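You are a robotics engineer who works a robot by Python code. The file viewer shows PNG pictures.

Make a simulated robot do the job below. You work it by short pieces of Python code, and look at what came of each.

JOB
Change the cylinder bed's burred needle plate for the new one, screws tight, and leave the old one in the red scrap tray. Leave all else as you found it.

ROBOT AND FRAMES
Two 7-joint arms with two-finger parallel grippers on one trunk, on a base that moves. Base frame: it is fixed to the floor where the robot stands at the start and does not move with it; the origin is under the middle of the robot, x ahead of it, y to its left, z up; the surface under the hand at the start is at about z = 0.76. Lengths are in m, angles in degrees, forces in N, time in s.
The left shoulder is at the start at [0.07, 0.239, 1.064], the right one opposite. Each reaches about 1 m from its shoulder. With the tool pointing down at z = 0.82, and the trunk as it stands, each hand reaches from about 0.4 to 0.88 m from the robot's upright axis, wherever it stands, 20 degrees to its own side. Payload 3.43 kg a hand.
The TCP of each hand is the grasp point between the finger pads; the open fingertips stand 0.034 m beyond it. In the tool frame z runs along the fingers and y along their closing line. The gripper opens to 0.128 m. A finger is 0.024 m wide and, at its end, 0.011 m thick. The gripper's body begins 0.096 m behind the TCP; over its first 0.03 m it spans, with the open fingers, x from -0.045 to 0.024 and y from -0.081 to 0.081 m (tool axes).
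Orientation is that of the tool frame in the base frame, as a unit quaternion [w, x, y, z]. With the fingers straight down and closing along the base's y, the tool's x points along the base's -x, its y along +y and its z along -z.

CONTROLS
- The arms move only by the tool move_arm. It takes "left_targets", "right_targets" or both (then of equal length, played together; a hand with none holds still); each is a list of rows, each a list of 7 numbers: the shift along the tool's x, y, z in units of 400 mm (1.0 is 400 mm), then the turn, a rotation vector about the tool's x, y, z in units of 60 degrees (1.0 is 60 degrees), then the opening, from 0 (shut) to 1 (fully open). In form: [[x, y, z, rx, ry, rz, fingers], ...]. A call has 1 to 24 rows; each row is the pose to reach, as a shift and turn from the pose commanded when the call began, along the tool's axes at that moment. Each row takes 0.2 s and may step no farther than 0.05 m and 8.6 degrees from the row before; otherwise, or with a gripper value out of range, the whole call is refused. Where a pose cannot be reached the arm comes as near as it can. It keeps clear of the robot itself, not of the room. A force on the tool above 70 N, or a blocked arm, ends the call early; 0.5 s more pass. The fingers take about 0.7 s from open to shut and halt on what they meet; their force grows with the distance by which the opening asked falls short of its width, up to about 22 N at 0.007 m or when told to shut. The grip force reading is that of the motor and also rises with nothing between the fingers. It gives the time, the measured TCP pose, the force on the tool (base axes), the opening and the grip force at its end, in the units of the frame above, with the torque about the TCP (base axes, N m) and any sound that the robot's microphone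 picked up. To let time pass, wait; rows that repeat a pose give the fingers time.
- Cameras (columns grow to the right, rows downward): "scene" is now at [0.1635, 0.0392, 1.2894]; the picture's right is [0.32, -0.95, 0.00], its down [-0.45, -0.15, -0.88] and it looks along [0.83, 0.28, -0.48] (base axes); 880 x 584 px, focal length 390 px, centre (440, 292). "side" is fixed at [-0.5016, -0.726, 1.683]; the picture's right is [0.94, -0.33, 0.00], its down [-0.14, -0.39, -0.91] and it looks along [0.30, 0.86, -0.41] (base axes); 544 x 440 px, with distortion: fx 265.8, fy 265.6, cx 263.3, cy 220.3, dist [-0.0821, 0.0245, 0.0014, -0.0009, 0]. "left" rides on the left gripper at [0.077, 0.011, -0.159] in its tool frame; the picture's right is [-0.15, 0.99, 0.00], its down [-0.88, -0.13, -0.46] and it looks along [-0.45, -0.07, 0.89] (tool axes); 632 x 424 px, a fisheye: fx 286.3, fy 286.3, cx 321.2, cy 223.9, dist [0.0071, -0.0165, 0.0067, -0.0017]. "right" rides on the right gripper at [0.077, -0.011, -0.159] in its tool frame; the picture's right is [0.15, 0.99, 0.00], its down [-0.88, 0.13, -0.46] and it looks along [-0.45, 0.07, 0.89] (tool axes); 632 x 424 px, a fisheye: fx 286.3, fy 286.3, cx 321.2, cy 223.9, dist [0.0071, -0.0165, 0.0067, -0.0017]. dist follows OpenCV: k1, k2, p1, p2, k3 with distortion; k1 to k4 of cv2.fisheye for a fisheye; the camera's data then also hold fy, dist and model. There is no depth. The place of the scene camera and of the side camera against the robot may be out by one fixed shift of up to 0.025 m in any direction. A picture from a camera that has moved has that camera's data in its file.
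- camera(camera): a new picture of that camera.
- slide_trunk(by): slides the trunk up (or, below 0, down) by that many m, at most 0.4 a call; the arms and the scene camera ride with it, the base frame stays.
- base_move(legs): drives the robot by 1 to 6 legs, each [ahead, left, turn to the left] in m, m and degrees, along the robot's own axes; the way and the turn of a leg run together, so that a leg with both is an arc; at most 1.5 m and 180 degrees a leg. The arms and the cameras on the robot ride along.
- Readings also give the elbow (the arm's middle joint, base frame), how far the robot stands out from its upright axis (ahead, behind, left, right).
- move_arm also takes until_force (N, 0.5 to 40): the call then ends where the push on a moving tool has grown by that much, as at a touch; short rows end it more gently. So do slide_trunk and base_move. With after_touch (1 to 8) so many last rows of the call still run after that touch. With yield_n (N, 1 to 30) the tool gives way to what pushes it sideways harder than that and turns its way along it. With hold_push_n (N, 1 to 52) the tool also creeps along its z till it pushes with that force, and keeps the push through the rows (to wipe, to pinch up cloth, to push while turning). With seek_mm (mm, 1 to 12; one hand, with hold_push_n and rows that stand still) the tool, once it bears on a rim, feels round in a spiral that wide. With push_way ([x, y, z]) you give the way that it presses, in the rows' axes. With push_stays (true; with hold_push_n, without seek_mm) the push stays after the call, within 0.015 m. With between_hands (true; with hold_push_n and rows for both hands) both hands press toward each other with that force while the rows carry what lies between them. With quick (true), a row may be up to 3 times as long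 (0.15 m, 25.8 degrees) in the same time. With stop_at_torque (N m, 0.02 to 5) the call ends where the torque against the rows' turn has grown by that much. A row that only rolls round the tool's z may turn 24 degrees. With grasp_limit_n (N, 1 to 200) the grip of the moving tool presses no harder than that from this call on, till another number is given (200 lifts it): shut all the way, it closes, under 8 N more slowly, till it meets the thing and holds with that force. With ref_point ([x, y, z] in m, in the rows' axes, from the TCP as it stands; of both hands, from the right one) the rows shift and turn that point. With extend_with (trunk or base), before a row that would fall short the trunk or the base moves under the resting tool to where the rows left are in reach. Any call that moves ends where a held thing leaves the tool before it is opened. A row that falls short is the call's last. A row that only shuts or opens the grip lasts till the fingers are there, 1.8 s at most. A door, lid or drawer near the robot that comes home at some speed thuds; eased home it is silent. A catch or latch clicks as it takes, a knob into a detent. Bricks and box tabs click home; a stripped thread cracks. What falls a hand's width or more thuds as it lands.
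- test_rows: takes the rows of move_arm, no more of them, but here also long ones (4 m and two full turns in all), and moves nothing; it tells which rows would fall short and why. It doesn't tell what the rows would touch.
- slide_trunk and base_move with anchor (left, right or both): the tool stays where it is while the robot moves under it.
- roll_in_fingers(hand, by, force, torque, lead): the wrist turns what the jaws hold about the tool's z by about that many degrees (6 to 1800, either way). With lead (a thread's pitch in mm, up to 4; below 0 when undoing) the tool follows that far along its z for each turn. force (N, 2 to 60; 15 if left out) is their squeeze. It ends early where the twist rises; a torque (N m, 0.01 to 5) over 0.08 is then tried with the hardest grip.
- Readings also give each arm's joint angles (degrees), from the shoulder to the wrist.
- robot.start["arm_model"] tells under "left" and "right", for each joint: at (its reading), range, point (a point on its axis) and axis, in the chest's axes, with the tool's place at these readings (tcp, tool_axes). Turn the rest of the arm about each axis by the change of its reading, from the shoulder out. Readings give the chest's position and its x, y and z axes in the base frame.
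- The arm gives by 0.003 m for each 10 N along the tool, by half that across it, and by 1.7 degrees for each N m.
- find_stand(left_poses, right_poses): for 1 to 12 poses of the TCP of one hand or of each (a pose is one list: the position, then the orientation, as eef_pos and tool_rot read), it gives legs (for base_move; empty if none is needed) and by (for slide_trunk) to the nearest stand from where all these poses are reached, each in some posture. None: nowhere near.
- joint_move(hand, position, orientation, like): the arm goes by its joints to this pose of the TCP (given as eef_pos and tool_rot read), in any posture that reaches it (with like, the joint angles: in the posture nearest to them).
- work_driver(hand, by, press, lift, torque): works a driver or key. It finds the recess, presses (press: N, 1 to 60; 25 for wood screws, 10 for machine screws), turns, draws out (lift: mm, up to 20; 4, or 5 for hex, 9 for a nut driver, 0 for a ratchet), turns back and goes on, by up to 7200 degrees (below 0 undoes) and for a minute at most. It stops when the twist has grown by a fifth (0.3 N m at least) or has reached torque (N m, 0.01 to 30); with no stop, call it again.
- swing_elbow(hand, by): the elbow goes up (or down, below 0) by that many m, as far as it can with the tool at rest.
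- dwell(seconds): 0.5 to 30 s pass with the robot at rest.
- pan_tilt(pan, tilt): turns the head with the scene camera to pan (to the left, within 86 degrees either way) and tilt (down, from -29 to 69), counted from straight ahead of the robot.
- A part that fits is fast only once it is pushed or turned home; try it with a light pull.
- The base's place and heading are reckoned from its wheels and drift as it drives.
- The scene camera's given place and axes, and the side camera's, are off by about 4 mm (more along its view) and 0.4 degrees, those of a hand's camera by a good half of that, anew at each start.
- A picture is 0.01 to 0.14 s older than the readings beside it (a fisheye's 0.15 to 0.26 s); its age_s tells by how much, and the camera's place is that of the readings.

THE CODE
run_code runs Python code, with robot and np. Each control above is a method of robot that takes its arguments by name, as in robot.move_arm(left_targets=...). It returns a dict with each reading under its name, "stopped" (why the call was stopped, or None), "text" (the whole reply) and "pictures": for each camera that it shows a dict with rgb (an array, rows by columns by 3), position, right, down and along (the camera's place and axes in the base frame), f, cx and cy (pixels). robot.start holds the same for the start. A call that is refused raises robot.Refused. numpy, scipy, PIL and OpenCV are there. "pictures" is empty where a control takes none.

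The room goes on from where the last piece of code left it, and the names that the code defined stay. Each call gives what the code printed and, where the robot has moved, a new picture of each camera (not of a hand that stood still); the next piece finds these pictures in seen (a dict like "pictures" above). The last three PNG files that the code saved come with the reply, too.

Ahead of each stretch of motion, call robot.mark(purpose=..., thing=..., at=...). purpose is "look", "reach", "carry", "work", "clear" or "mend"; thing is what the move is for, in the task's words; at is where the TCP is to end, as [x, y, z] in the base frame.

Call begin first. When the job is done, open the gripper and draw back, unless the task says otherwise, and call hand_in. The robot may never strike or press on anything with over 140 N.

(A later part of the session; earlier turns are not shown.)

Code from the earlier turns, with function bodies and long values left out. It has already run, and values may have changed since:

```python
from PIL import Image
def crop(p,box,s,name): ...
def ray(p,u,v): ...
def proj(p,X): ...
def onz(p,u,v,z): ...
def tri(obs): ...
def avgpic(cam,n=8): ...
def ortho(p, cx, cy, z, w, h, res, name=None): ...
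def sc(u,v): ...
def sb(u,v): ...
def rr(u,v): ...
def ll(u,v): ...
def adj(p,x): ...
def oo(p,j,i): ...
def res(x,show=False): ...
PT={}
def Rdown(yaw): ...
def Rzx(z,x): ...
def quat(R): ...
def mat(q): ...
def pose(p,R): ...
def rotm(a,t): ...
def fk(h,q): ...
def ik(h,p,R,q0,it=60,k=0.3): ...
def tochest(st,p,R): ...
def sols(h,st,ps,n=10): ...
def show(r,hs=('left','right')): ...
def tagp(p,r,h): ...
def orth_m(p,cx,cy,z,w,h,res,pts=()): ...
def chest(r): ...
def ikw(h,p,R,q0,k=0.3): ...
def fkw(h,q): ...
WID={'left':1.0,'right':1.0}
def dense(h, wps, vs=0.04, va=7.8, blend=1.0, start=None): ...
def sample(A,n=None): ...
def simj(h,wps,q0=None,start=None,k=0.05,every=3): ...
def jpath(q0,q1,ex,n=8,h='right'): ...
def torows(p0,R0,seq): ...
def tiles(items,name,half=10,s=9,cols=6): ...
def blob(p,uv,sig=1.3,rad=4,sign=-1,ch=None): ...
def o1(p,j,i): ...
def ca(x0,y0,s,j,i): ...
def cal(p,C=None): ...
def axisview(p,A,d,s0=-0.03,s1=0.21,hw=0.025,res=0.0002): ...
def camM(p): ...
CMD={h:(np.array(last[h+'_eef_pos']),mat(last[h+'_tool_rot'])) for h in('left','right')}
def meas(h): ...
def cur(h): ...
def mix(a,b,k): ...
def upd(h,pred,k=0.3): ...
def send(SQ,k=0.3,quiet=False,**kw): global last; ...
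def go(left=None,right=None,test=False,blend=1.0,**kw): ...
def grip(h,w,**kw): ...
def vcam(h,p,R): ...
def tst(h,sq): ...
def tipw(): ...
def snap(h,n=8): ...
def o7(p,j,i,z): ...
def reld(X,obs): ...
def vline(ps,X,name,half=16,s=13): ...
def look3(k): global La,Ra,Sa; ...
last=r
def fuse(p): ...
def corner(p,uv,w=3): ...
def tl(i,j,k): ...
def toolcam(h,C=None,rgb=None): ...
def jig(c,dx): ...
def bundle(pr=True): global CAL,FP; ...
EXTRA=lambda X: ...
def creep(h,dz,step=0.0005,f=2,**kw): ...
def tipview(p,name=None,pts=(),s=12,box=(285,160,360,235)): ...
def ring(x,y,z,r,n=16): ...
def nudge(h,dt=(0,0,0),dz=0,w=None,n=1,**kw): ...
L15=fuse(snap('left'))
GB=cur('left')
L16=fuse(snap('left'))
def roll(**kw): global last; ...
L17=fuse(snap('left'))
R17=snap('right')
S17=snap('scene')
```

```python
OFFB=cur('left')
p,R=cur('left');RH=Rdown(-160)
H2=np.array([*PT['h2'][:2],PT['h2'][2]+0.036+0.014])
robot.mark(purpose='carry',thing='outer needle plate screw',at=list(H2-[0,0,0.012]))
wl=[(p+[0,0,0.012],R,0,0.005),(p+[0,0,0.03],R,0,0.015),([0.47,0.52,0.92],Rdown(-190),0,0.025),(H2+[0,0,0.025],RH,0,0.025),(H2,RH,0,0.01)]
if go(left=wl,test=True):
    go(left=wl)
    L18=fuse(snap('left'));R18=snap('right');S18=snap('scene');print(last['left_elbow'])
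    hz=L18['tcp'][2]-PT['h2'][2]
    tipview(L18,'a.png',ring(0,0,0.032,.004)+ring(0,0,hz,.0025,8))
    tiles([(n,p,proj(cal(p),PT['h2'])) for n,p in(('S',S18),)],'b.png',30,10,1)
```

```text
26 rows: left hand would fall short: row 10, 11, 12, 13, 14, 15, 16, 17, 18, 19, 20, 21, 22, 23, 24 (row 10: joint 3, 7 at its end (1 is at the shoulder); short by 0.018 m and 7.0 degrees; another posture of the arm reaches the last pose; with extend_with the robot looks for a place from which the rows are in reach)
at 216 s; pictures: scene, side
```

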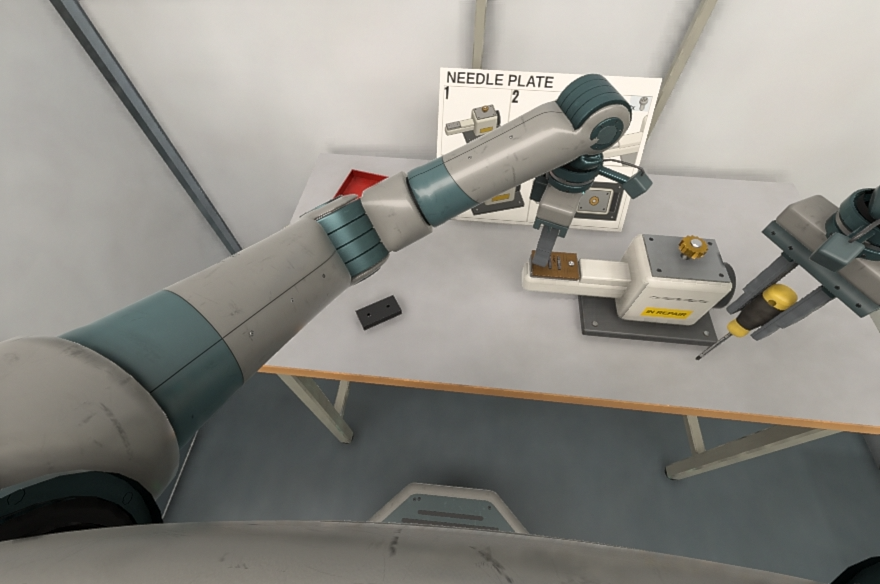

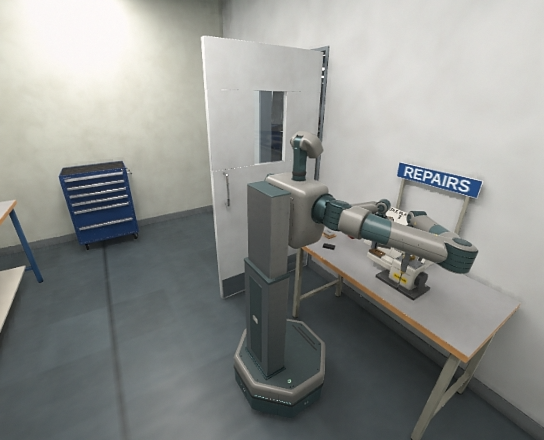

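```python
RH=Rdown(35)
wl=[(p+[0,0,0.012],R,0,0.005),(p+[0,0,0.03],R,0,0.015),([0.47,0.52,0.92],Rdown(50),0,0.025),(H2+[0,0,0.025],RH,0,0.025),(H2,RH,0,0.01)]
if go(left=wl,test=True):
    go(left=wl)
    L18=fuse(snap('left'));R18=snap('right');S18=snap('scene');print(last['left_elbow'],L18['tcp'])
    hz=L18['tcp'][2]-PT['h2'][2]
    tipview(L18,'a.png',ring(0,0,0.032,.004)+ring(0,0,hz,.0025,8))
    tiles([(n,p,proj(cal(p),X)) for n,p,X in(('S',S18,PT['h2']),('R',R18,PT['sB']))],'b.png',30,10,2)
```

```text
22 rows: every row is in reach
t 221.2 stopped: None
left [0.4149, 0.6265, 0.8247] [0.001, -0.303, 0.953, 0.0] F [0.0, -0.3, -0.1] T [0.02, 0.01, -0.03] w 0.0081 g 14.1 q [60.9, 42.2, -83.7, 117.6, 64.7, -87.7, 97.5]
{"left joints allow a turn about the tool's z of": [280.0, -80.0]}
  meas-cmd left [-2.   1.2  0.4] [ 0.03 -0.11  0.28]
[0.2299, 0.9071, 1.0886] [0.4153 0.6262 0.8247]
at 221 s; pictures: scene, left, side, a.png, b.png
```

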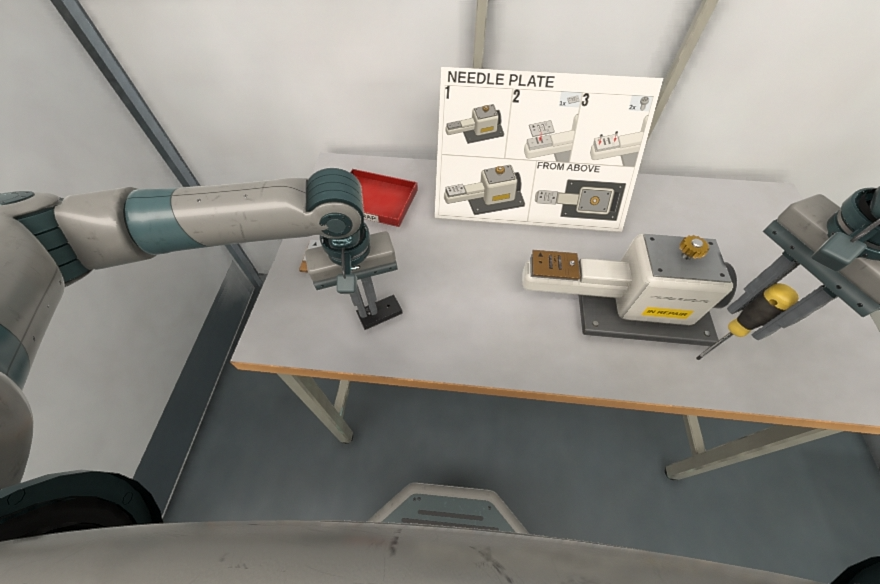

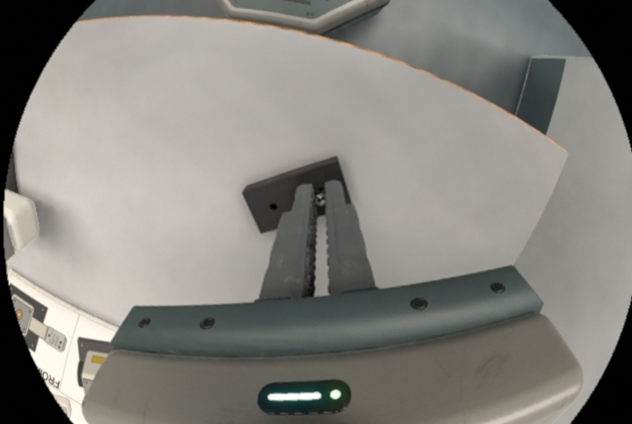

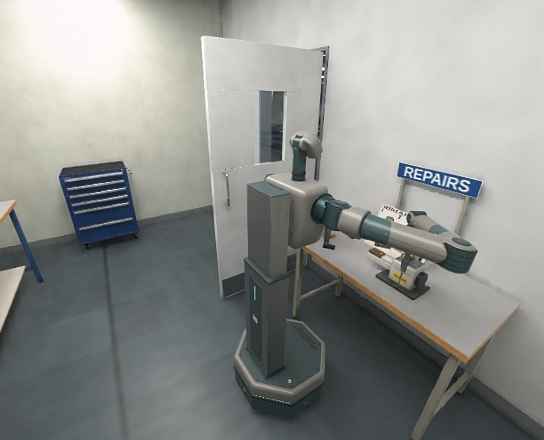

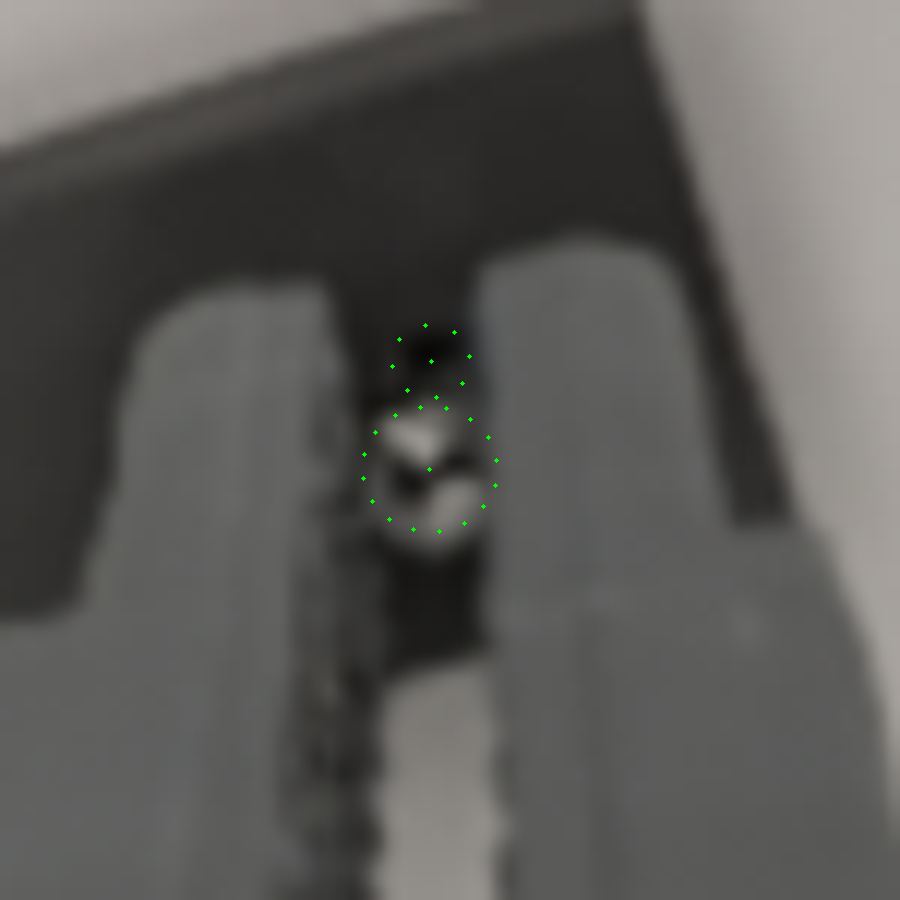

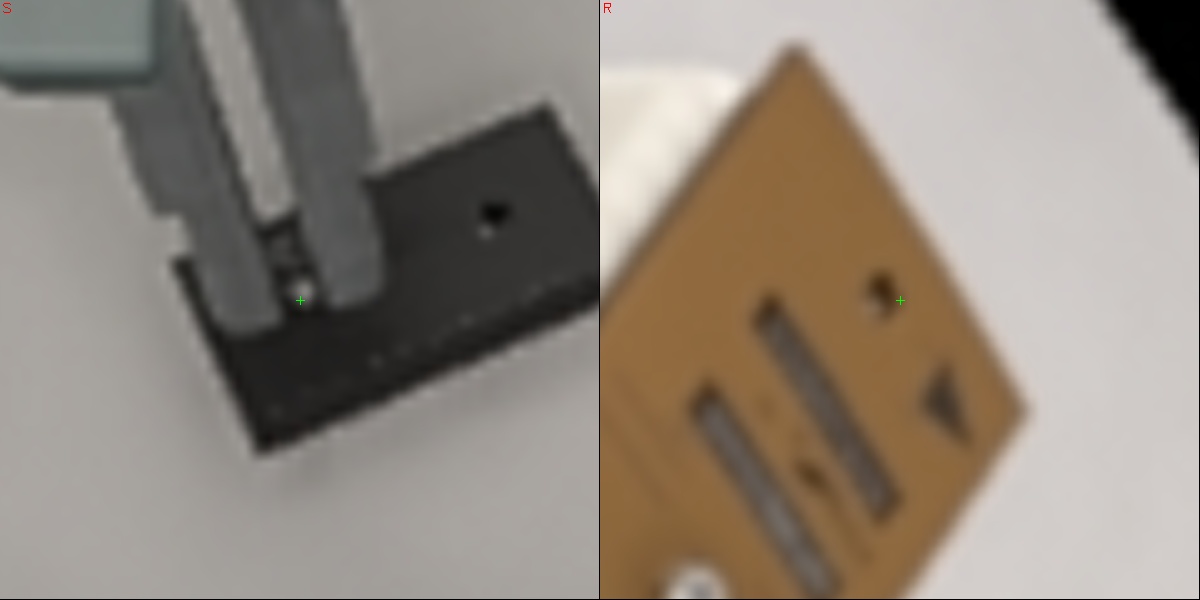

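```python
L18b=fuse(snap('left',24))
def enh(p,g=3,lo=0):
    q=dict(p);q['rgb']=np.clip((p['rgb'].astype(float)-lo)*g,0,255).astype(np.uint8);return q
a_=tipview(enh(L18b,3),None,[],s=18,box=(302,175,342,215));b_=tipview(enh(L18b,3),None,ring(0,0,0.032,.0045)+ring(0,0,hz,.003,8)+ring(0,0,.041,.0025,8),s=18,box=(302,175,342,215))
Image.fromarray(np.hstack([a_,b_])).save('a.png')
tc=toolcam('left');c=cal(L18b)
u1=blob(L18b,(273,206.5),2.5,3);u2=ca(285,160,12,433,355)
print(onz(tc,*u1,hz),onz(tc,*u2,hz),onz(c,*u1,PT['h1'][2])-PT['h1'],onz(c,*u2,PT['h1'][2])-PT['h2'])
print('h2 from h1',onz(tc,*u1,hz)+L18b['R'].T@(PT['h2']-PT['h1']))
crop(enh(L18b,2.5),(235,145,365,240),8,'b.png')
```

```text
[-0.0083 -0.0394  0.0504] [0.0004 0.0002 0.0504] [-0.0002  0.0016  0.    ] [-0.0019  0.0008  0.    ]
h2 from h1 [-0.0015 -0.0001  0.0503]
at 221 s; pictures: a.png, b.png
```

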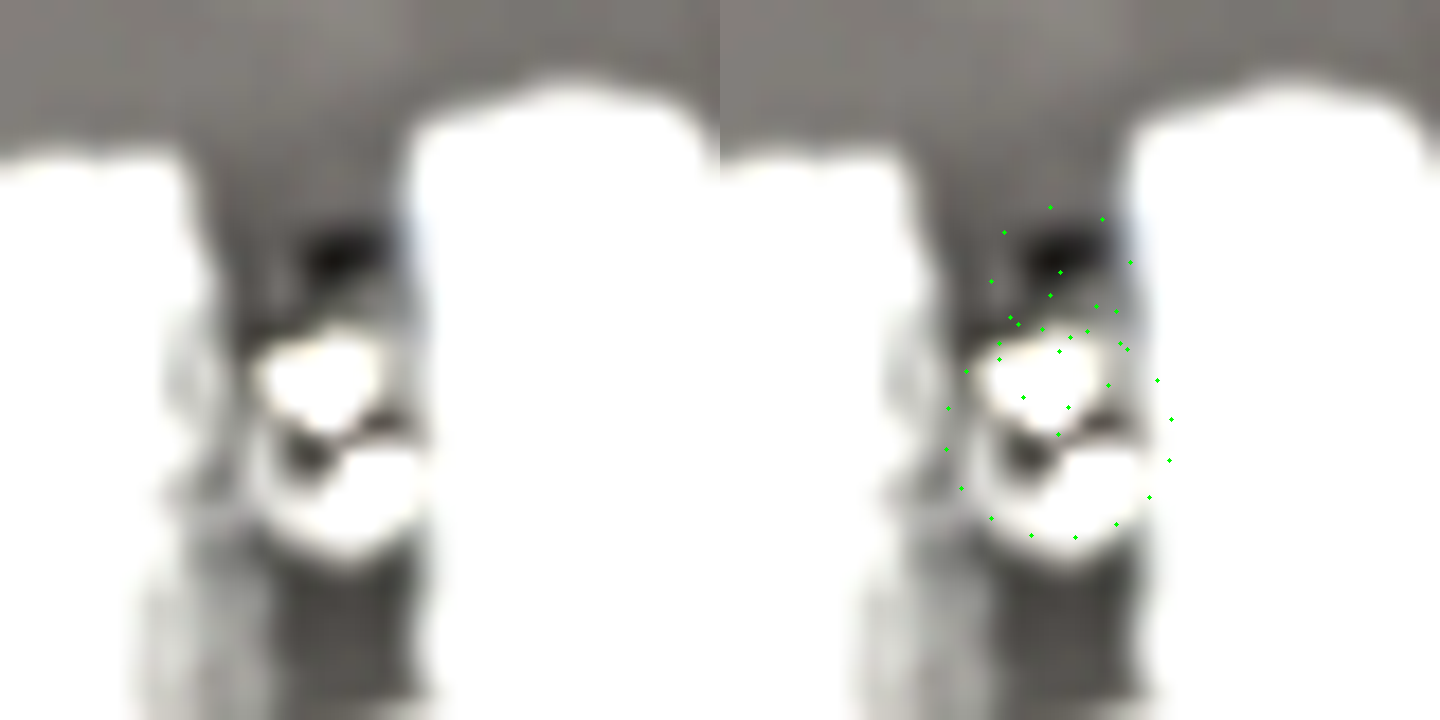

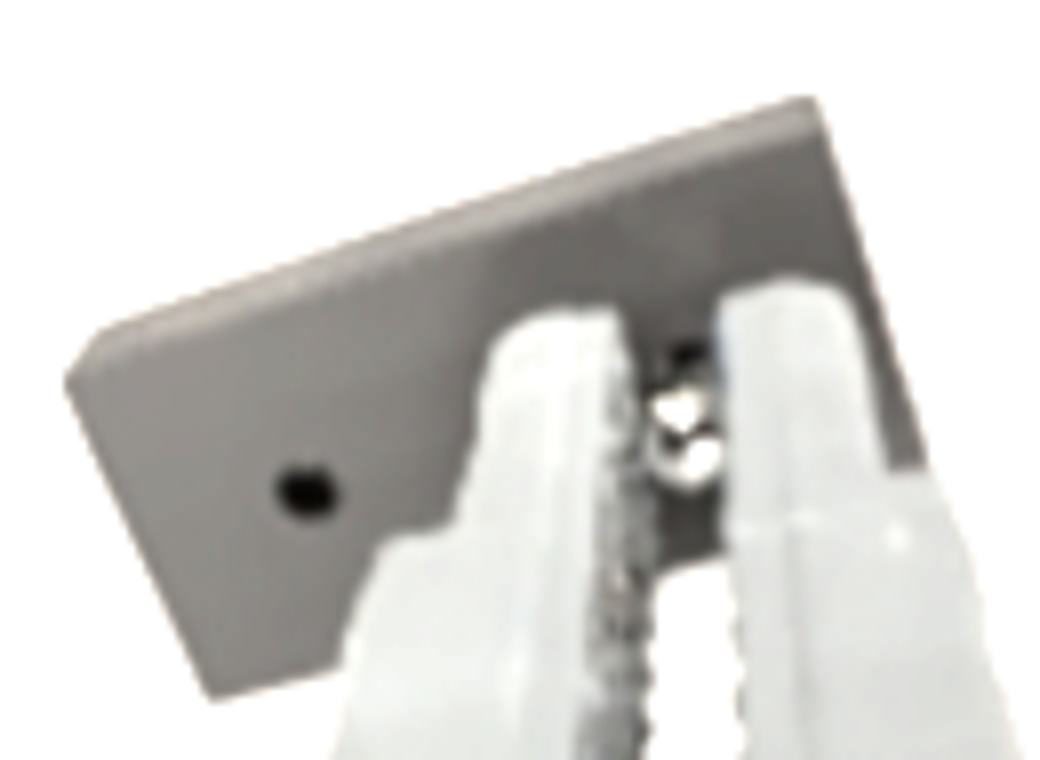

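```python
nudge('left',(-0.0005,0.0001,0),-0.004,n=2)
z0=cur('left')[0][2]
creep('left',-0.012,step=0.0008,f=2)
L19=fuse(snap('left'));print(L19['tcp'],z0)
tipview(enh(L19,1.8),'a.png',ring(0,0,0.032,.0045));
```

```text
t 222.1 stopped: None
left [0.4156, 0.6263, 0.8208] [0.001, -0.303, 0.953, -0.001] F [0.1, 0.9, 0.0] T [0.01, 0.02, 0.02] w 0.0081 g 14.0 q [60.6, 42.3, -83.8, 117.3, 64.3, -87.3, 97.3]
{"left joints allow a turn about the tool's z of": [280.0, -80.0]}
  meas-cmd left [-1.   0.3  0.4] [-0.09 -0.11  0.19]
t 225.8 stopped: stopped in row 15 (left hand): the force on the tool changed by as much as was asked; the commanded pose now lies on the row's line, as far along as the tool got
left [0.4147, 0.6254, 0.8109] [0.001, -0.303, 0.953, 0.0] F [-0.8, -0.5, 0.3] T [-0.02, -0.01, 0.01] w 0.0081 g 14.4 q [59.7, 42.1, -84.1, 116.5, 63.4, -86.7, 96.9]
{"left joints allow a turn about the tool's z of": [280.0, -80.0], 'stopped in row 15 (left hand)': "the force on the tool changed by as much as was asked; the commanded pose now lies on the row's line, as far along as the tool got"}
  meas-cmd left [-1.6 -0.7  2.4] [ 0.05 -0.04  0.13]
[0.4158 0.6262 0.8105] 0.8205285216431262
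at 226 s; pictures: scene, left, side, a.png
```

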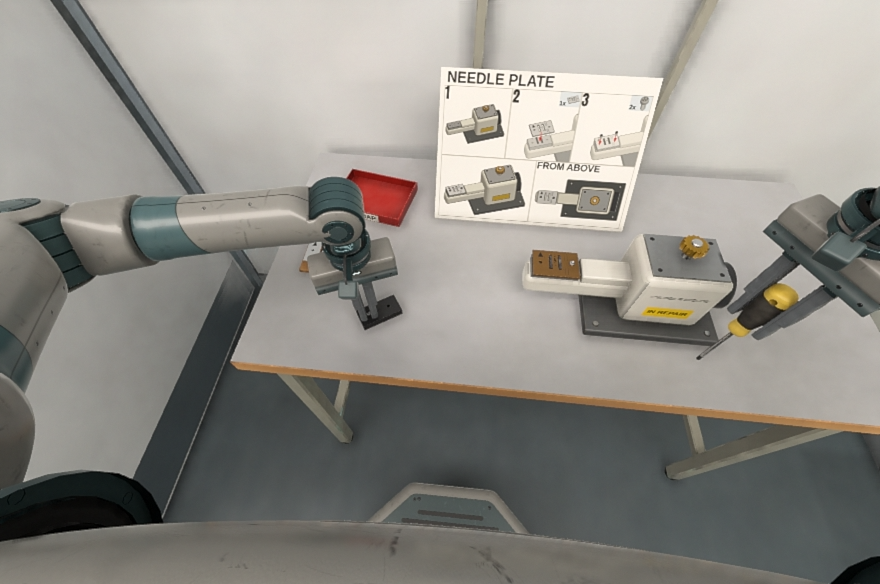

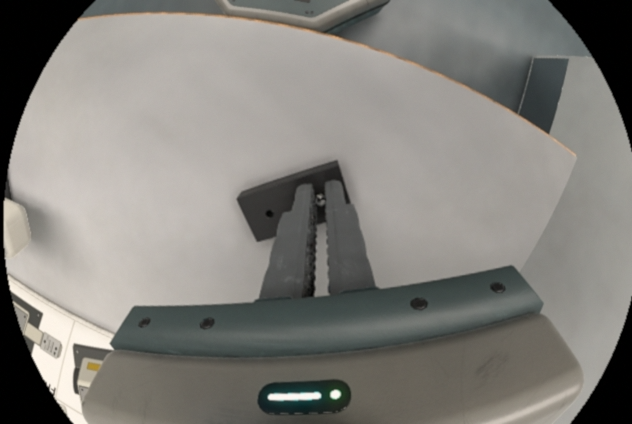

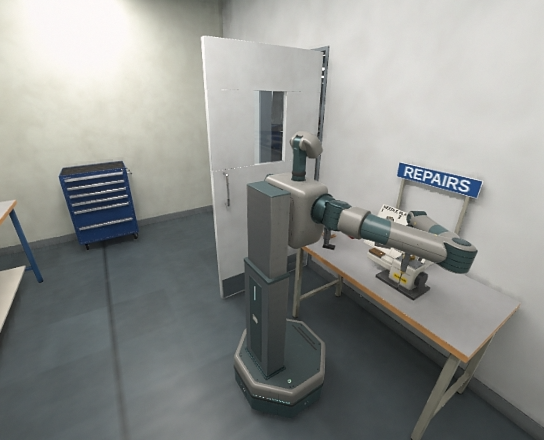

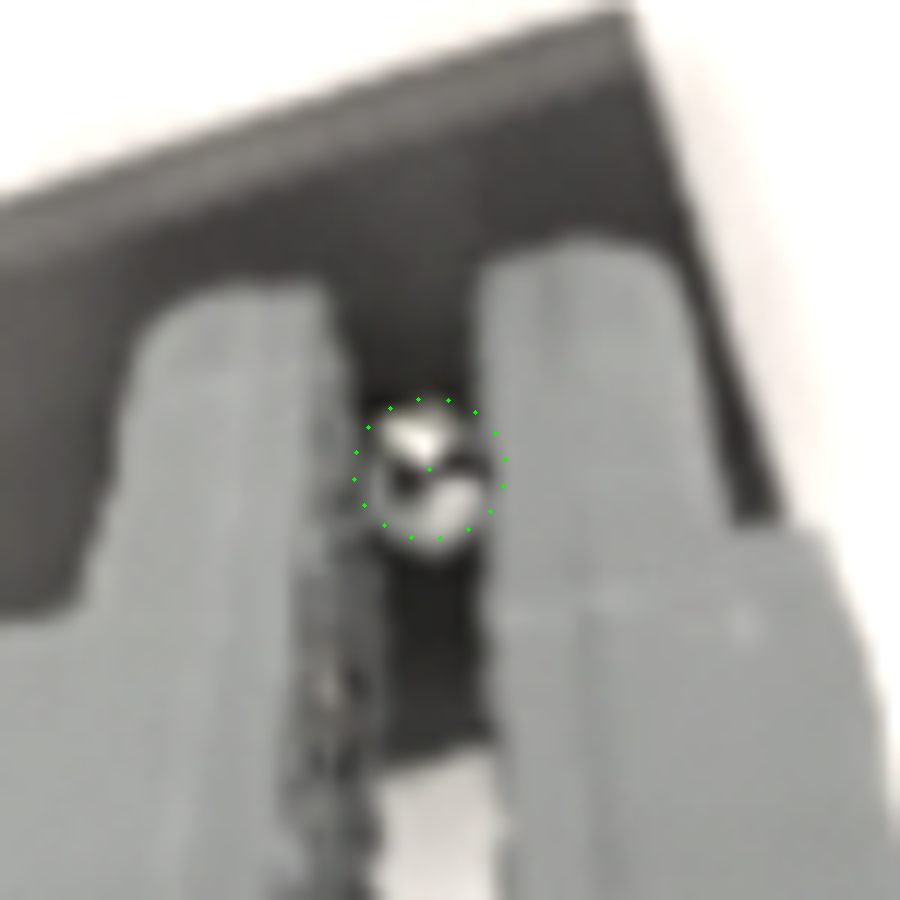

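```python
PUT2=(L19['tcp'].copy(),RH);CMD['left']=(np.array([0.4159,0.6260,0.8103]),RH)
robot.mark(purpose='clear',thing='outer needle plate screw',at=list(PUT2[0]+[0,0,0.03]))
nudge('left',dz=0.0012,w=0.017)
L20=fuse(snap('left'));tipview(enh(L20,1.8),'b.png',ring(0,0,0.035,.0045))
p,R=cur('left');RA=Rdown(-100);LA=np.array([*PT['sA'][:2],0.914])
robot.mark(purpose='reach',thing='inner needle plate screw',at=[*PT['sA'][:2],0.904])
wl=[(p+[0,0,0.025],R,0.017,0.015),([0.46,0.54,0.93],Rdown(-15),0.018),(LA+[-0.005,0.02,0.025],Rdown(-92),0.018),(LA,RA,0.018,0.012)]
if last['left_width']>0.014 and go(left=wl,test=True):
    go(left=wl)
    L21=fuse(snap('left'));hz=L21['tcp'][2]-0.8712;print(L21['tcp'])
    tipview(L21,'a.png',ring(0,0,hz,.0045))
```

```text
t 226.6 stopped: None
left [0.4165, 0.6259, 0.8106] [0.0, -0.303, 0.953, -0.001] F [-0.7, 0.6, -0.1] T [-0.01, 0.02, 0.02] w 0.0173 g 0.1 q [59.9, 42.0, -84.0, 116.5, 63.6, -86.8, 96.9]
{"left joints allow a turn about the tool's z of": [280.0, -80.0]}
  meas-cmd left [ 0.6 -0.1 -0.9] [-0.11 -0.03  0.28]
23 rows: every row is in reach
t 231.7 stopped: None
left [0.5714, 0.2877, 0.9138] [0.001, 0.765, 0.644, 0.001] F [-0.6, -0.7, 0.2] T [-0.01, -0.02, 0.04] w 0.0173 g 0.0 q [79.0, -7.0, -89.8, 74.3, 78.9, -88.4, -30.6]
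{"left joints allow a turn about the tool's z of": [140.0, -220.0]}
  meas-cmd left [ 0.4 -1.6 -0.2] [-0.01 -0.16  0.18]
[0.5718 0.2878 0.9142]
at 232 s; pictures: scene, left, side, b.png, a.png
```

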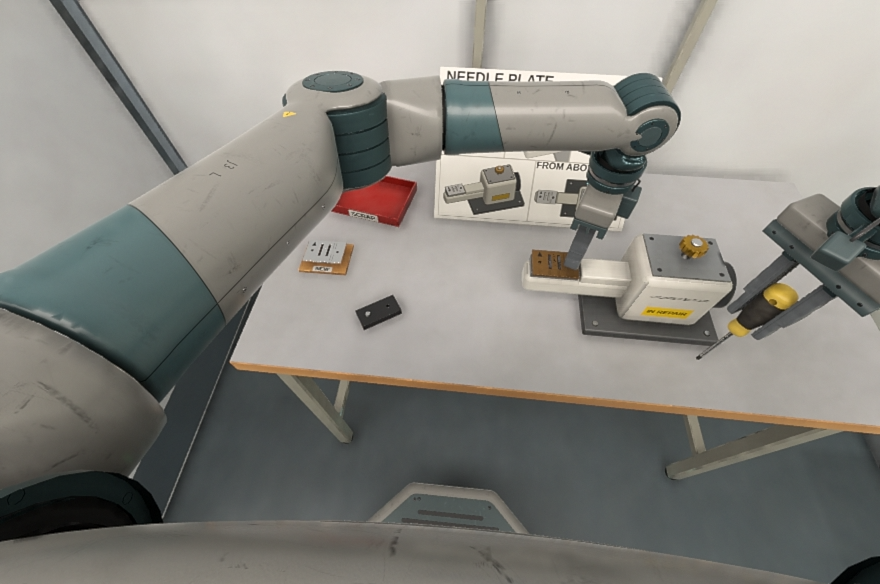

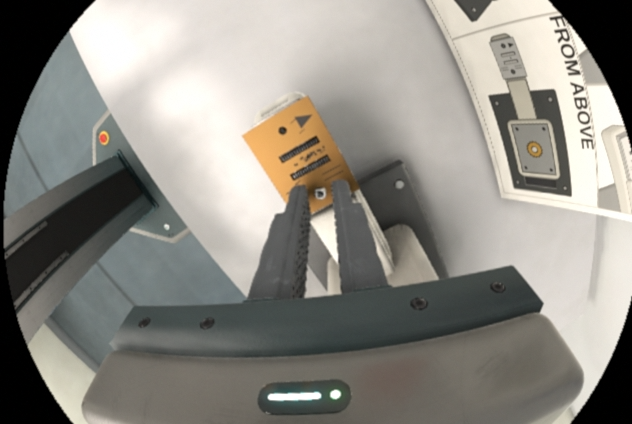

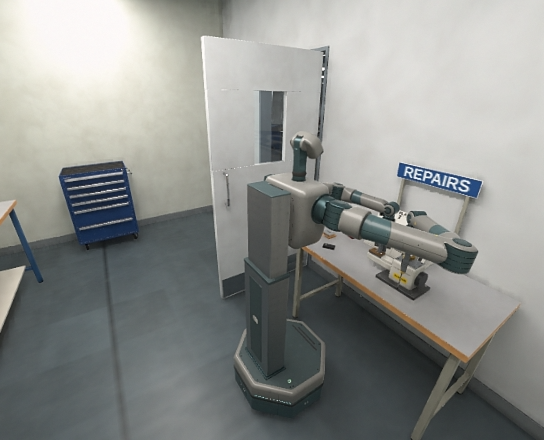

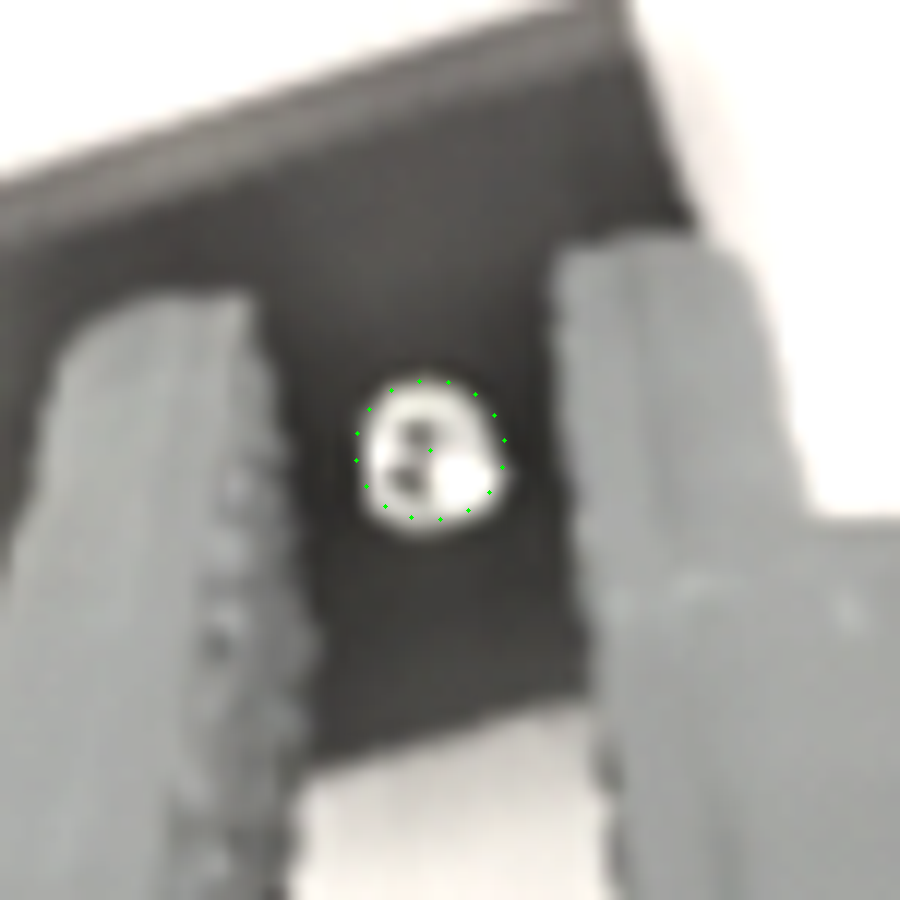

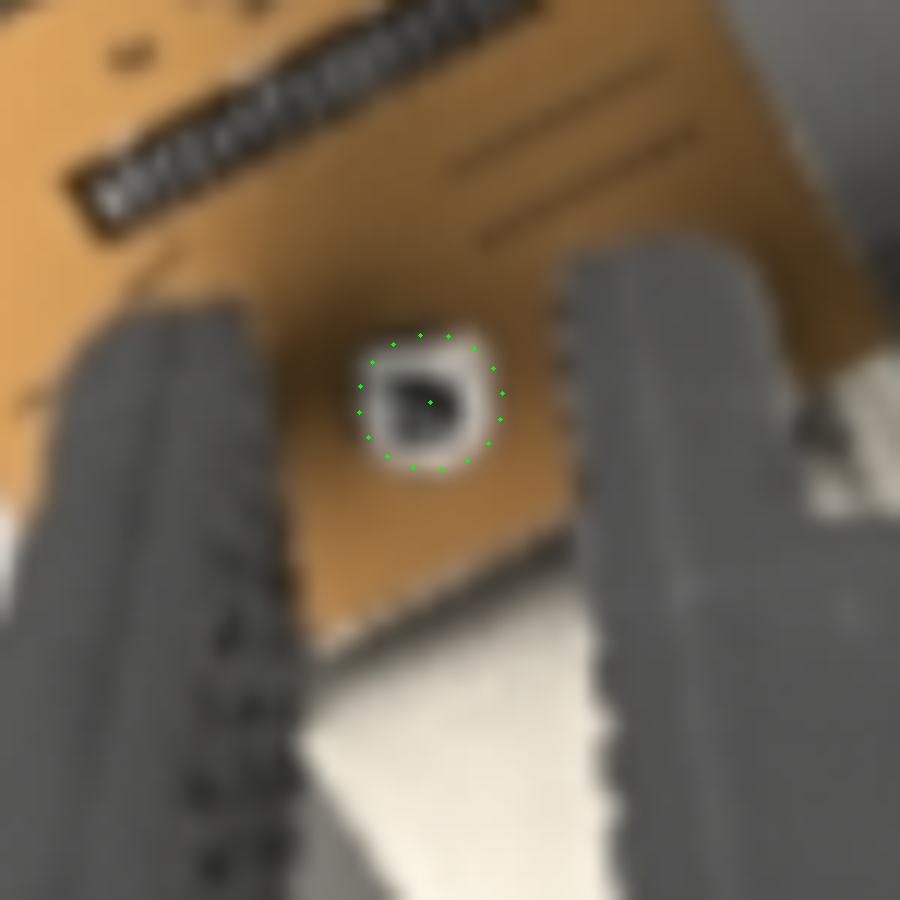

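```python
p,R=cur('left')
go(left=[(p+R@[-0.0002,-0.0001,0]+[0,0,-0.0098],R,WID['left']*.128,0.005)],blend=0)
L22=fuse(snap('left'));print(L22['tcp']);tipview(L22,'a.png',ring(0,0,0.0328,.0045));
```

```text
t 232.5 stopped: None
left [0.5707, 0.2881, 0.905] [0.001, 0.765, 0.644, 0.001] F [-0.6, 0.3, 0.4] T [0.0, 0.02, 0.02] w 0.0173 g 0.0 q [78.2, -7.1, -90.3, 73.9, 78.2, -87.7, -30.8]
{"left joints allow a turn about the tool's z of": [140.0, -210.0]}
  meas-cmd left [-0.3 -0.6  0.9] [-0.01 -0.11  0.13]
[0.5707 0.2878 0.9052]
at 233 s; pictures: scene, left, side, a.png
```

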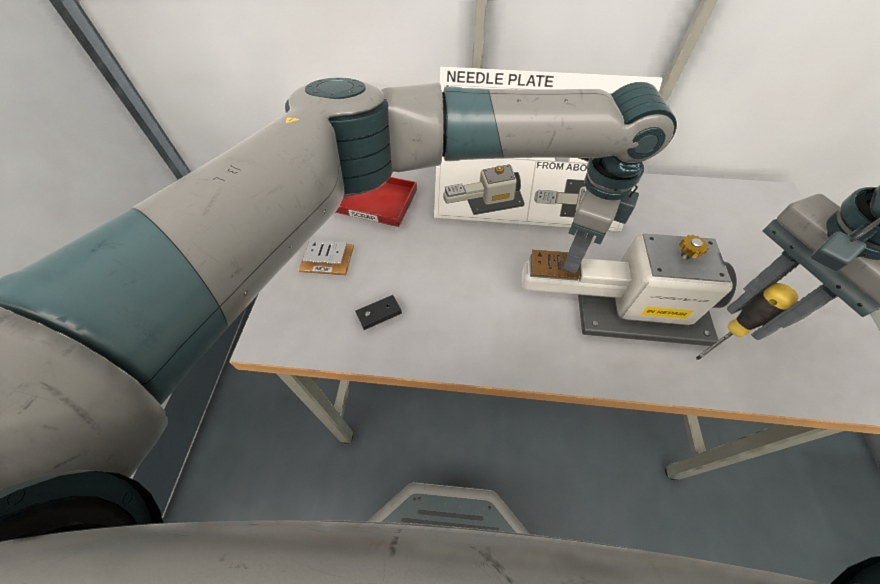

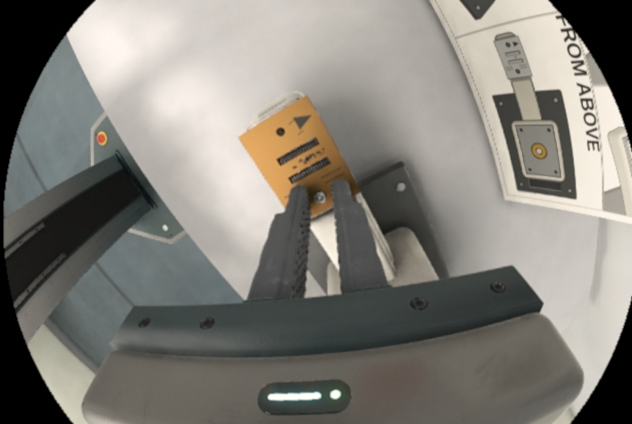

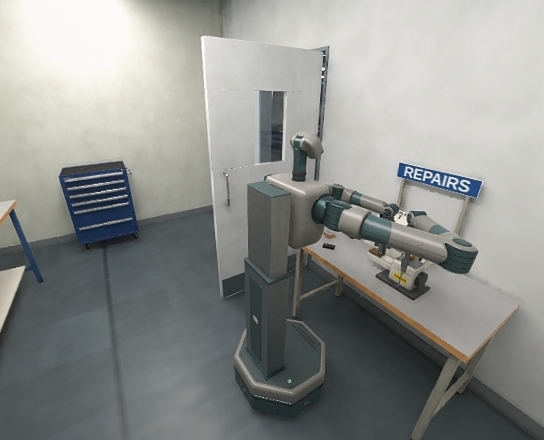

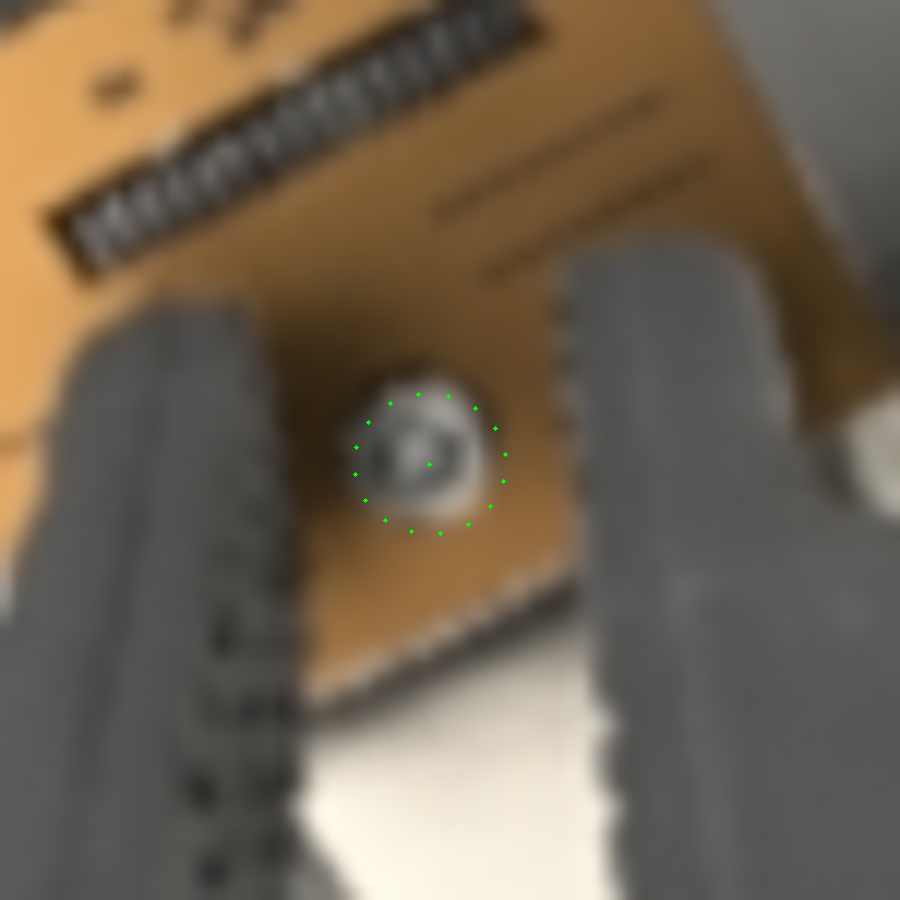

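```python
robot.mark(purpose='work',thing='inner needle plate screw',at=[*PT['sA'][:2],0.911])
p,R=cur('left');p=p+R@[0.0005,-0.0005,0]+[0,0,-0.0004]
send({'left':[(p,R,WID['left']),(p,R,0)]})
GA=cur('left');L23=fuse(snap('left'))
if 0.007<last['left_width']<0.0095:
    roll(by=-1800,lead=-0.7,force=15)
    L24=fuse(snap('left'));print(L24['tcp'])
    Image.fromarray(np.hstack([tipview(enh(x,1.5),None,ring(0,0,0.032,.0045),s=9) for x in(L23,L24)])).save('a.png')
```

```text
t 233.2 stopped: None
left [0.5707, 0.2899, 0.9044] [-0.001, 0.767, 0.642, 0.0] F [-0.9, -0.9, 0.4] T [0.01, 0.01, 0.01] w 0.0083 g 9.4 q [78.1, -7.1, -90.3, 73.9, 78.2, -87.7, -31.2]
{"left joints allow a turn about the tool's z of": [140.0, -210.0]}
  meas-cmd left [0.2 0.8 0.4] [ 0.1   0.16 -0.23]
t 281.4 stopped: it has come off its thread and is still held
left [0.5707, 0.2895, 0.9125] [-0.006, -0.706, 0.708, 0.003] F [-0.9, 0.7, 0.0] T [0.01, -0.02, -0.04] w 0.0083 g 14.4 q [59.3, -12.0, -60.6, 73.7, 48.8, -110.7, 147.4]
{'fingers rolled': -1270.0, 'strokes': 8}
, tilt: [5.1, 56.1]
fingers rolled: -1270.0
strokes: 8
stopped: it has come off its thread and is still held
[0.5708 0.2896 0.9127]
at 281 s; pictures: scene, left, side, a.png
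```

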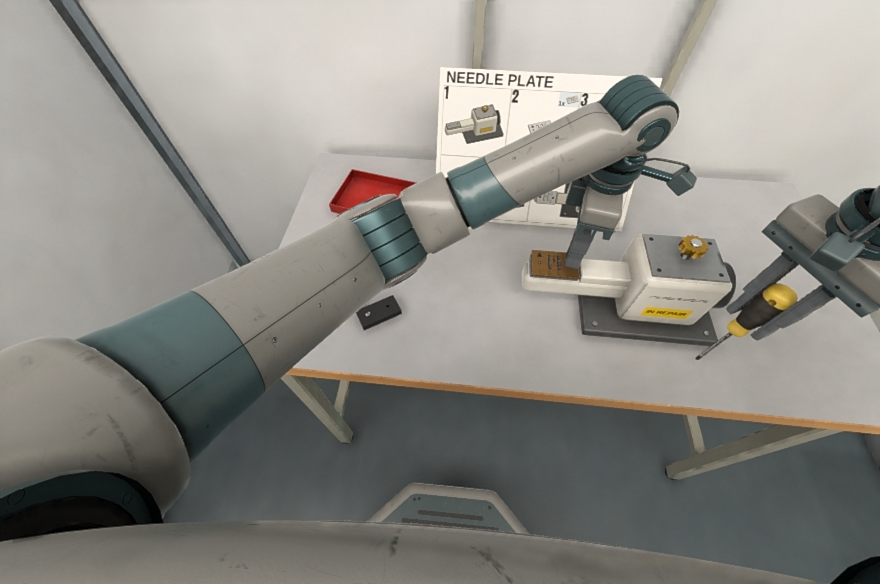

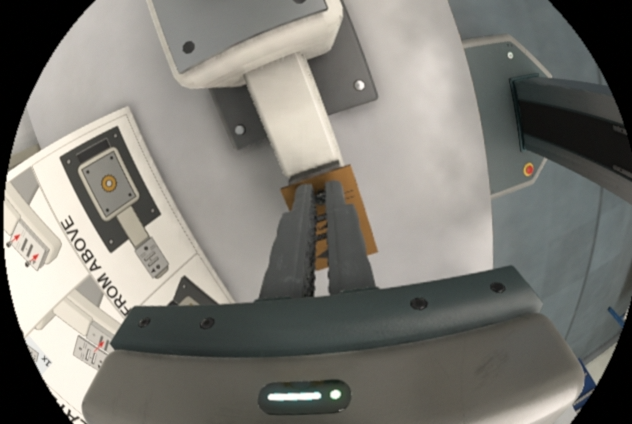

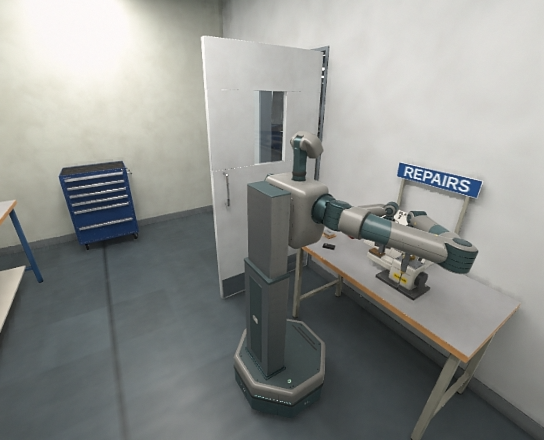

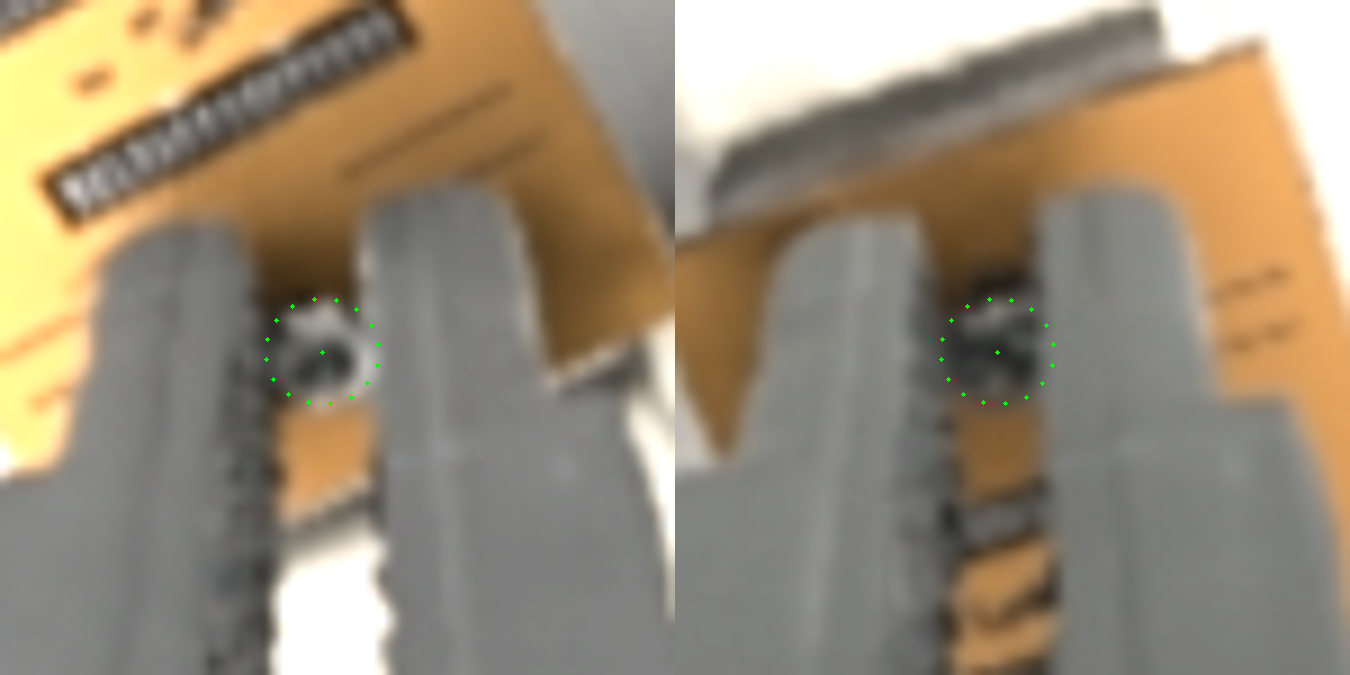

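```python
OFFA=cur('left');p,R=cur('left')
H1=np.array([*PT['h1'][:2],PT['h1'][2]+0.036+0.016])+[0.0006,0.0002,0]
robot.mark(purpose='carry',thing='inner needle plate screw',at=list(H1-[0,0,0.015]))
wl=[(p+[0,0,0.012],R,0,0.005),(p+[0,0,0.03],R,0,0.015),([0.49,0.49,0.925],Rdown(52),0,0.025),(H1+[0,0,0.025],RH,0,0.025),(H1,RH,0,0.01)]
if go(left=wl,test=True):
    go(left=wl)
    L25=fuse(snap('left',20));R25=snap('right');S25=snap('scene');print(L25['tcp'])
    hz=L25['tcp'][2]-PT['h1'][2]
    Image.fromarray(np.hstack([tipview(enh(L25,2.5),None,x,s=18,box=(302,175,342,215)) for x in([],ring(0,0,0.032,.0045)+ring(0,0,hz,.0027,8))])).save('a.png')
    crop(enh(L25,2),(270,130,400,225),8,'b.png')
```

```text
23 rows: every row is in reach
t 286.5 stopped: None
left [0.4458, 0.5963, 0.8261] [0.001, -0.301, 0.954, -0.001] F [-0.8, -0.6, -0.4] T [-0.02, -0.02, -0.01] w 0.0083 g 14.5 q [63.8, 36.9, -85.6, 112.7, 66.2, -87.2, 98.3]
{"left joints allow a turn about the tool's z of": [280.0, -90.0]}
  meas-cmd left [ 0.1 -1.1 -0.2] [-0.07 -0.14  0.02]
[0.4458 0.597  0.827 ]
at 286 s; pictures: scene, left, side, a.png, b.png
```

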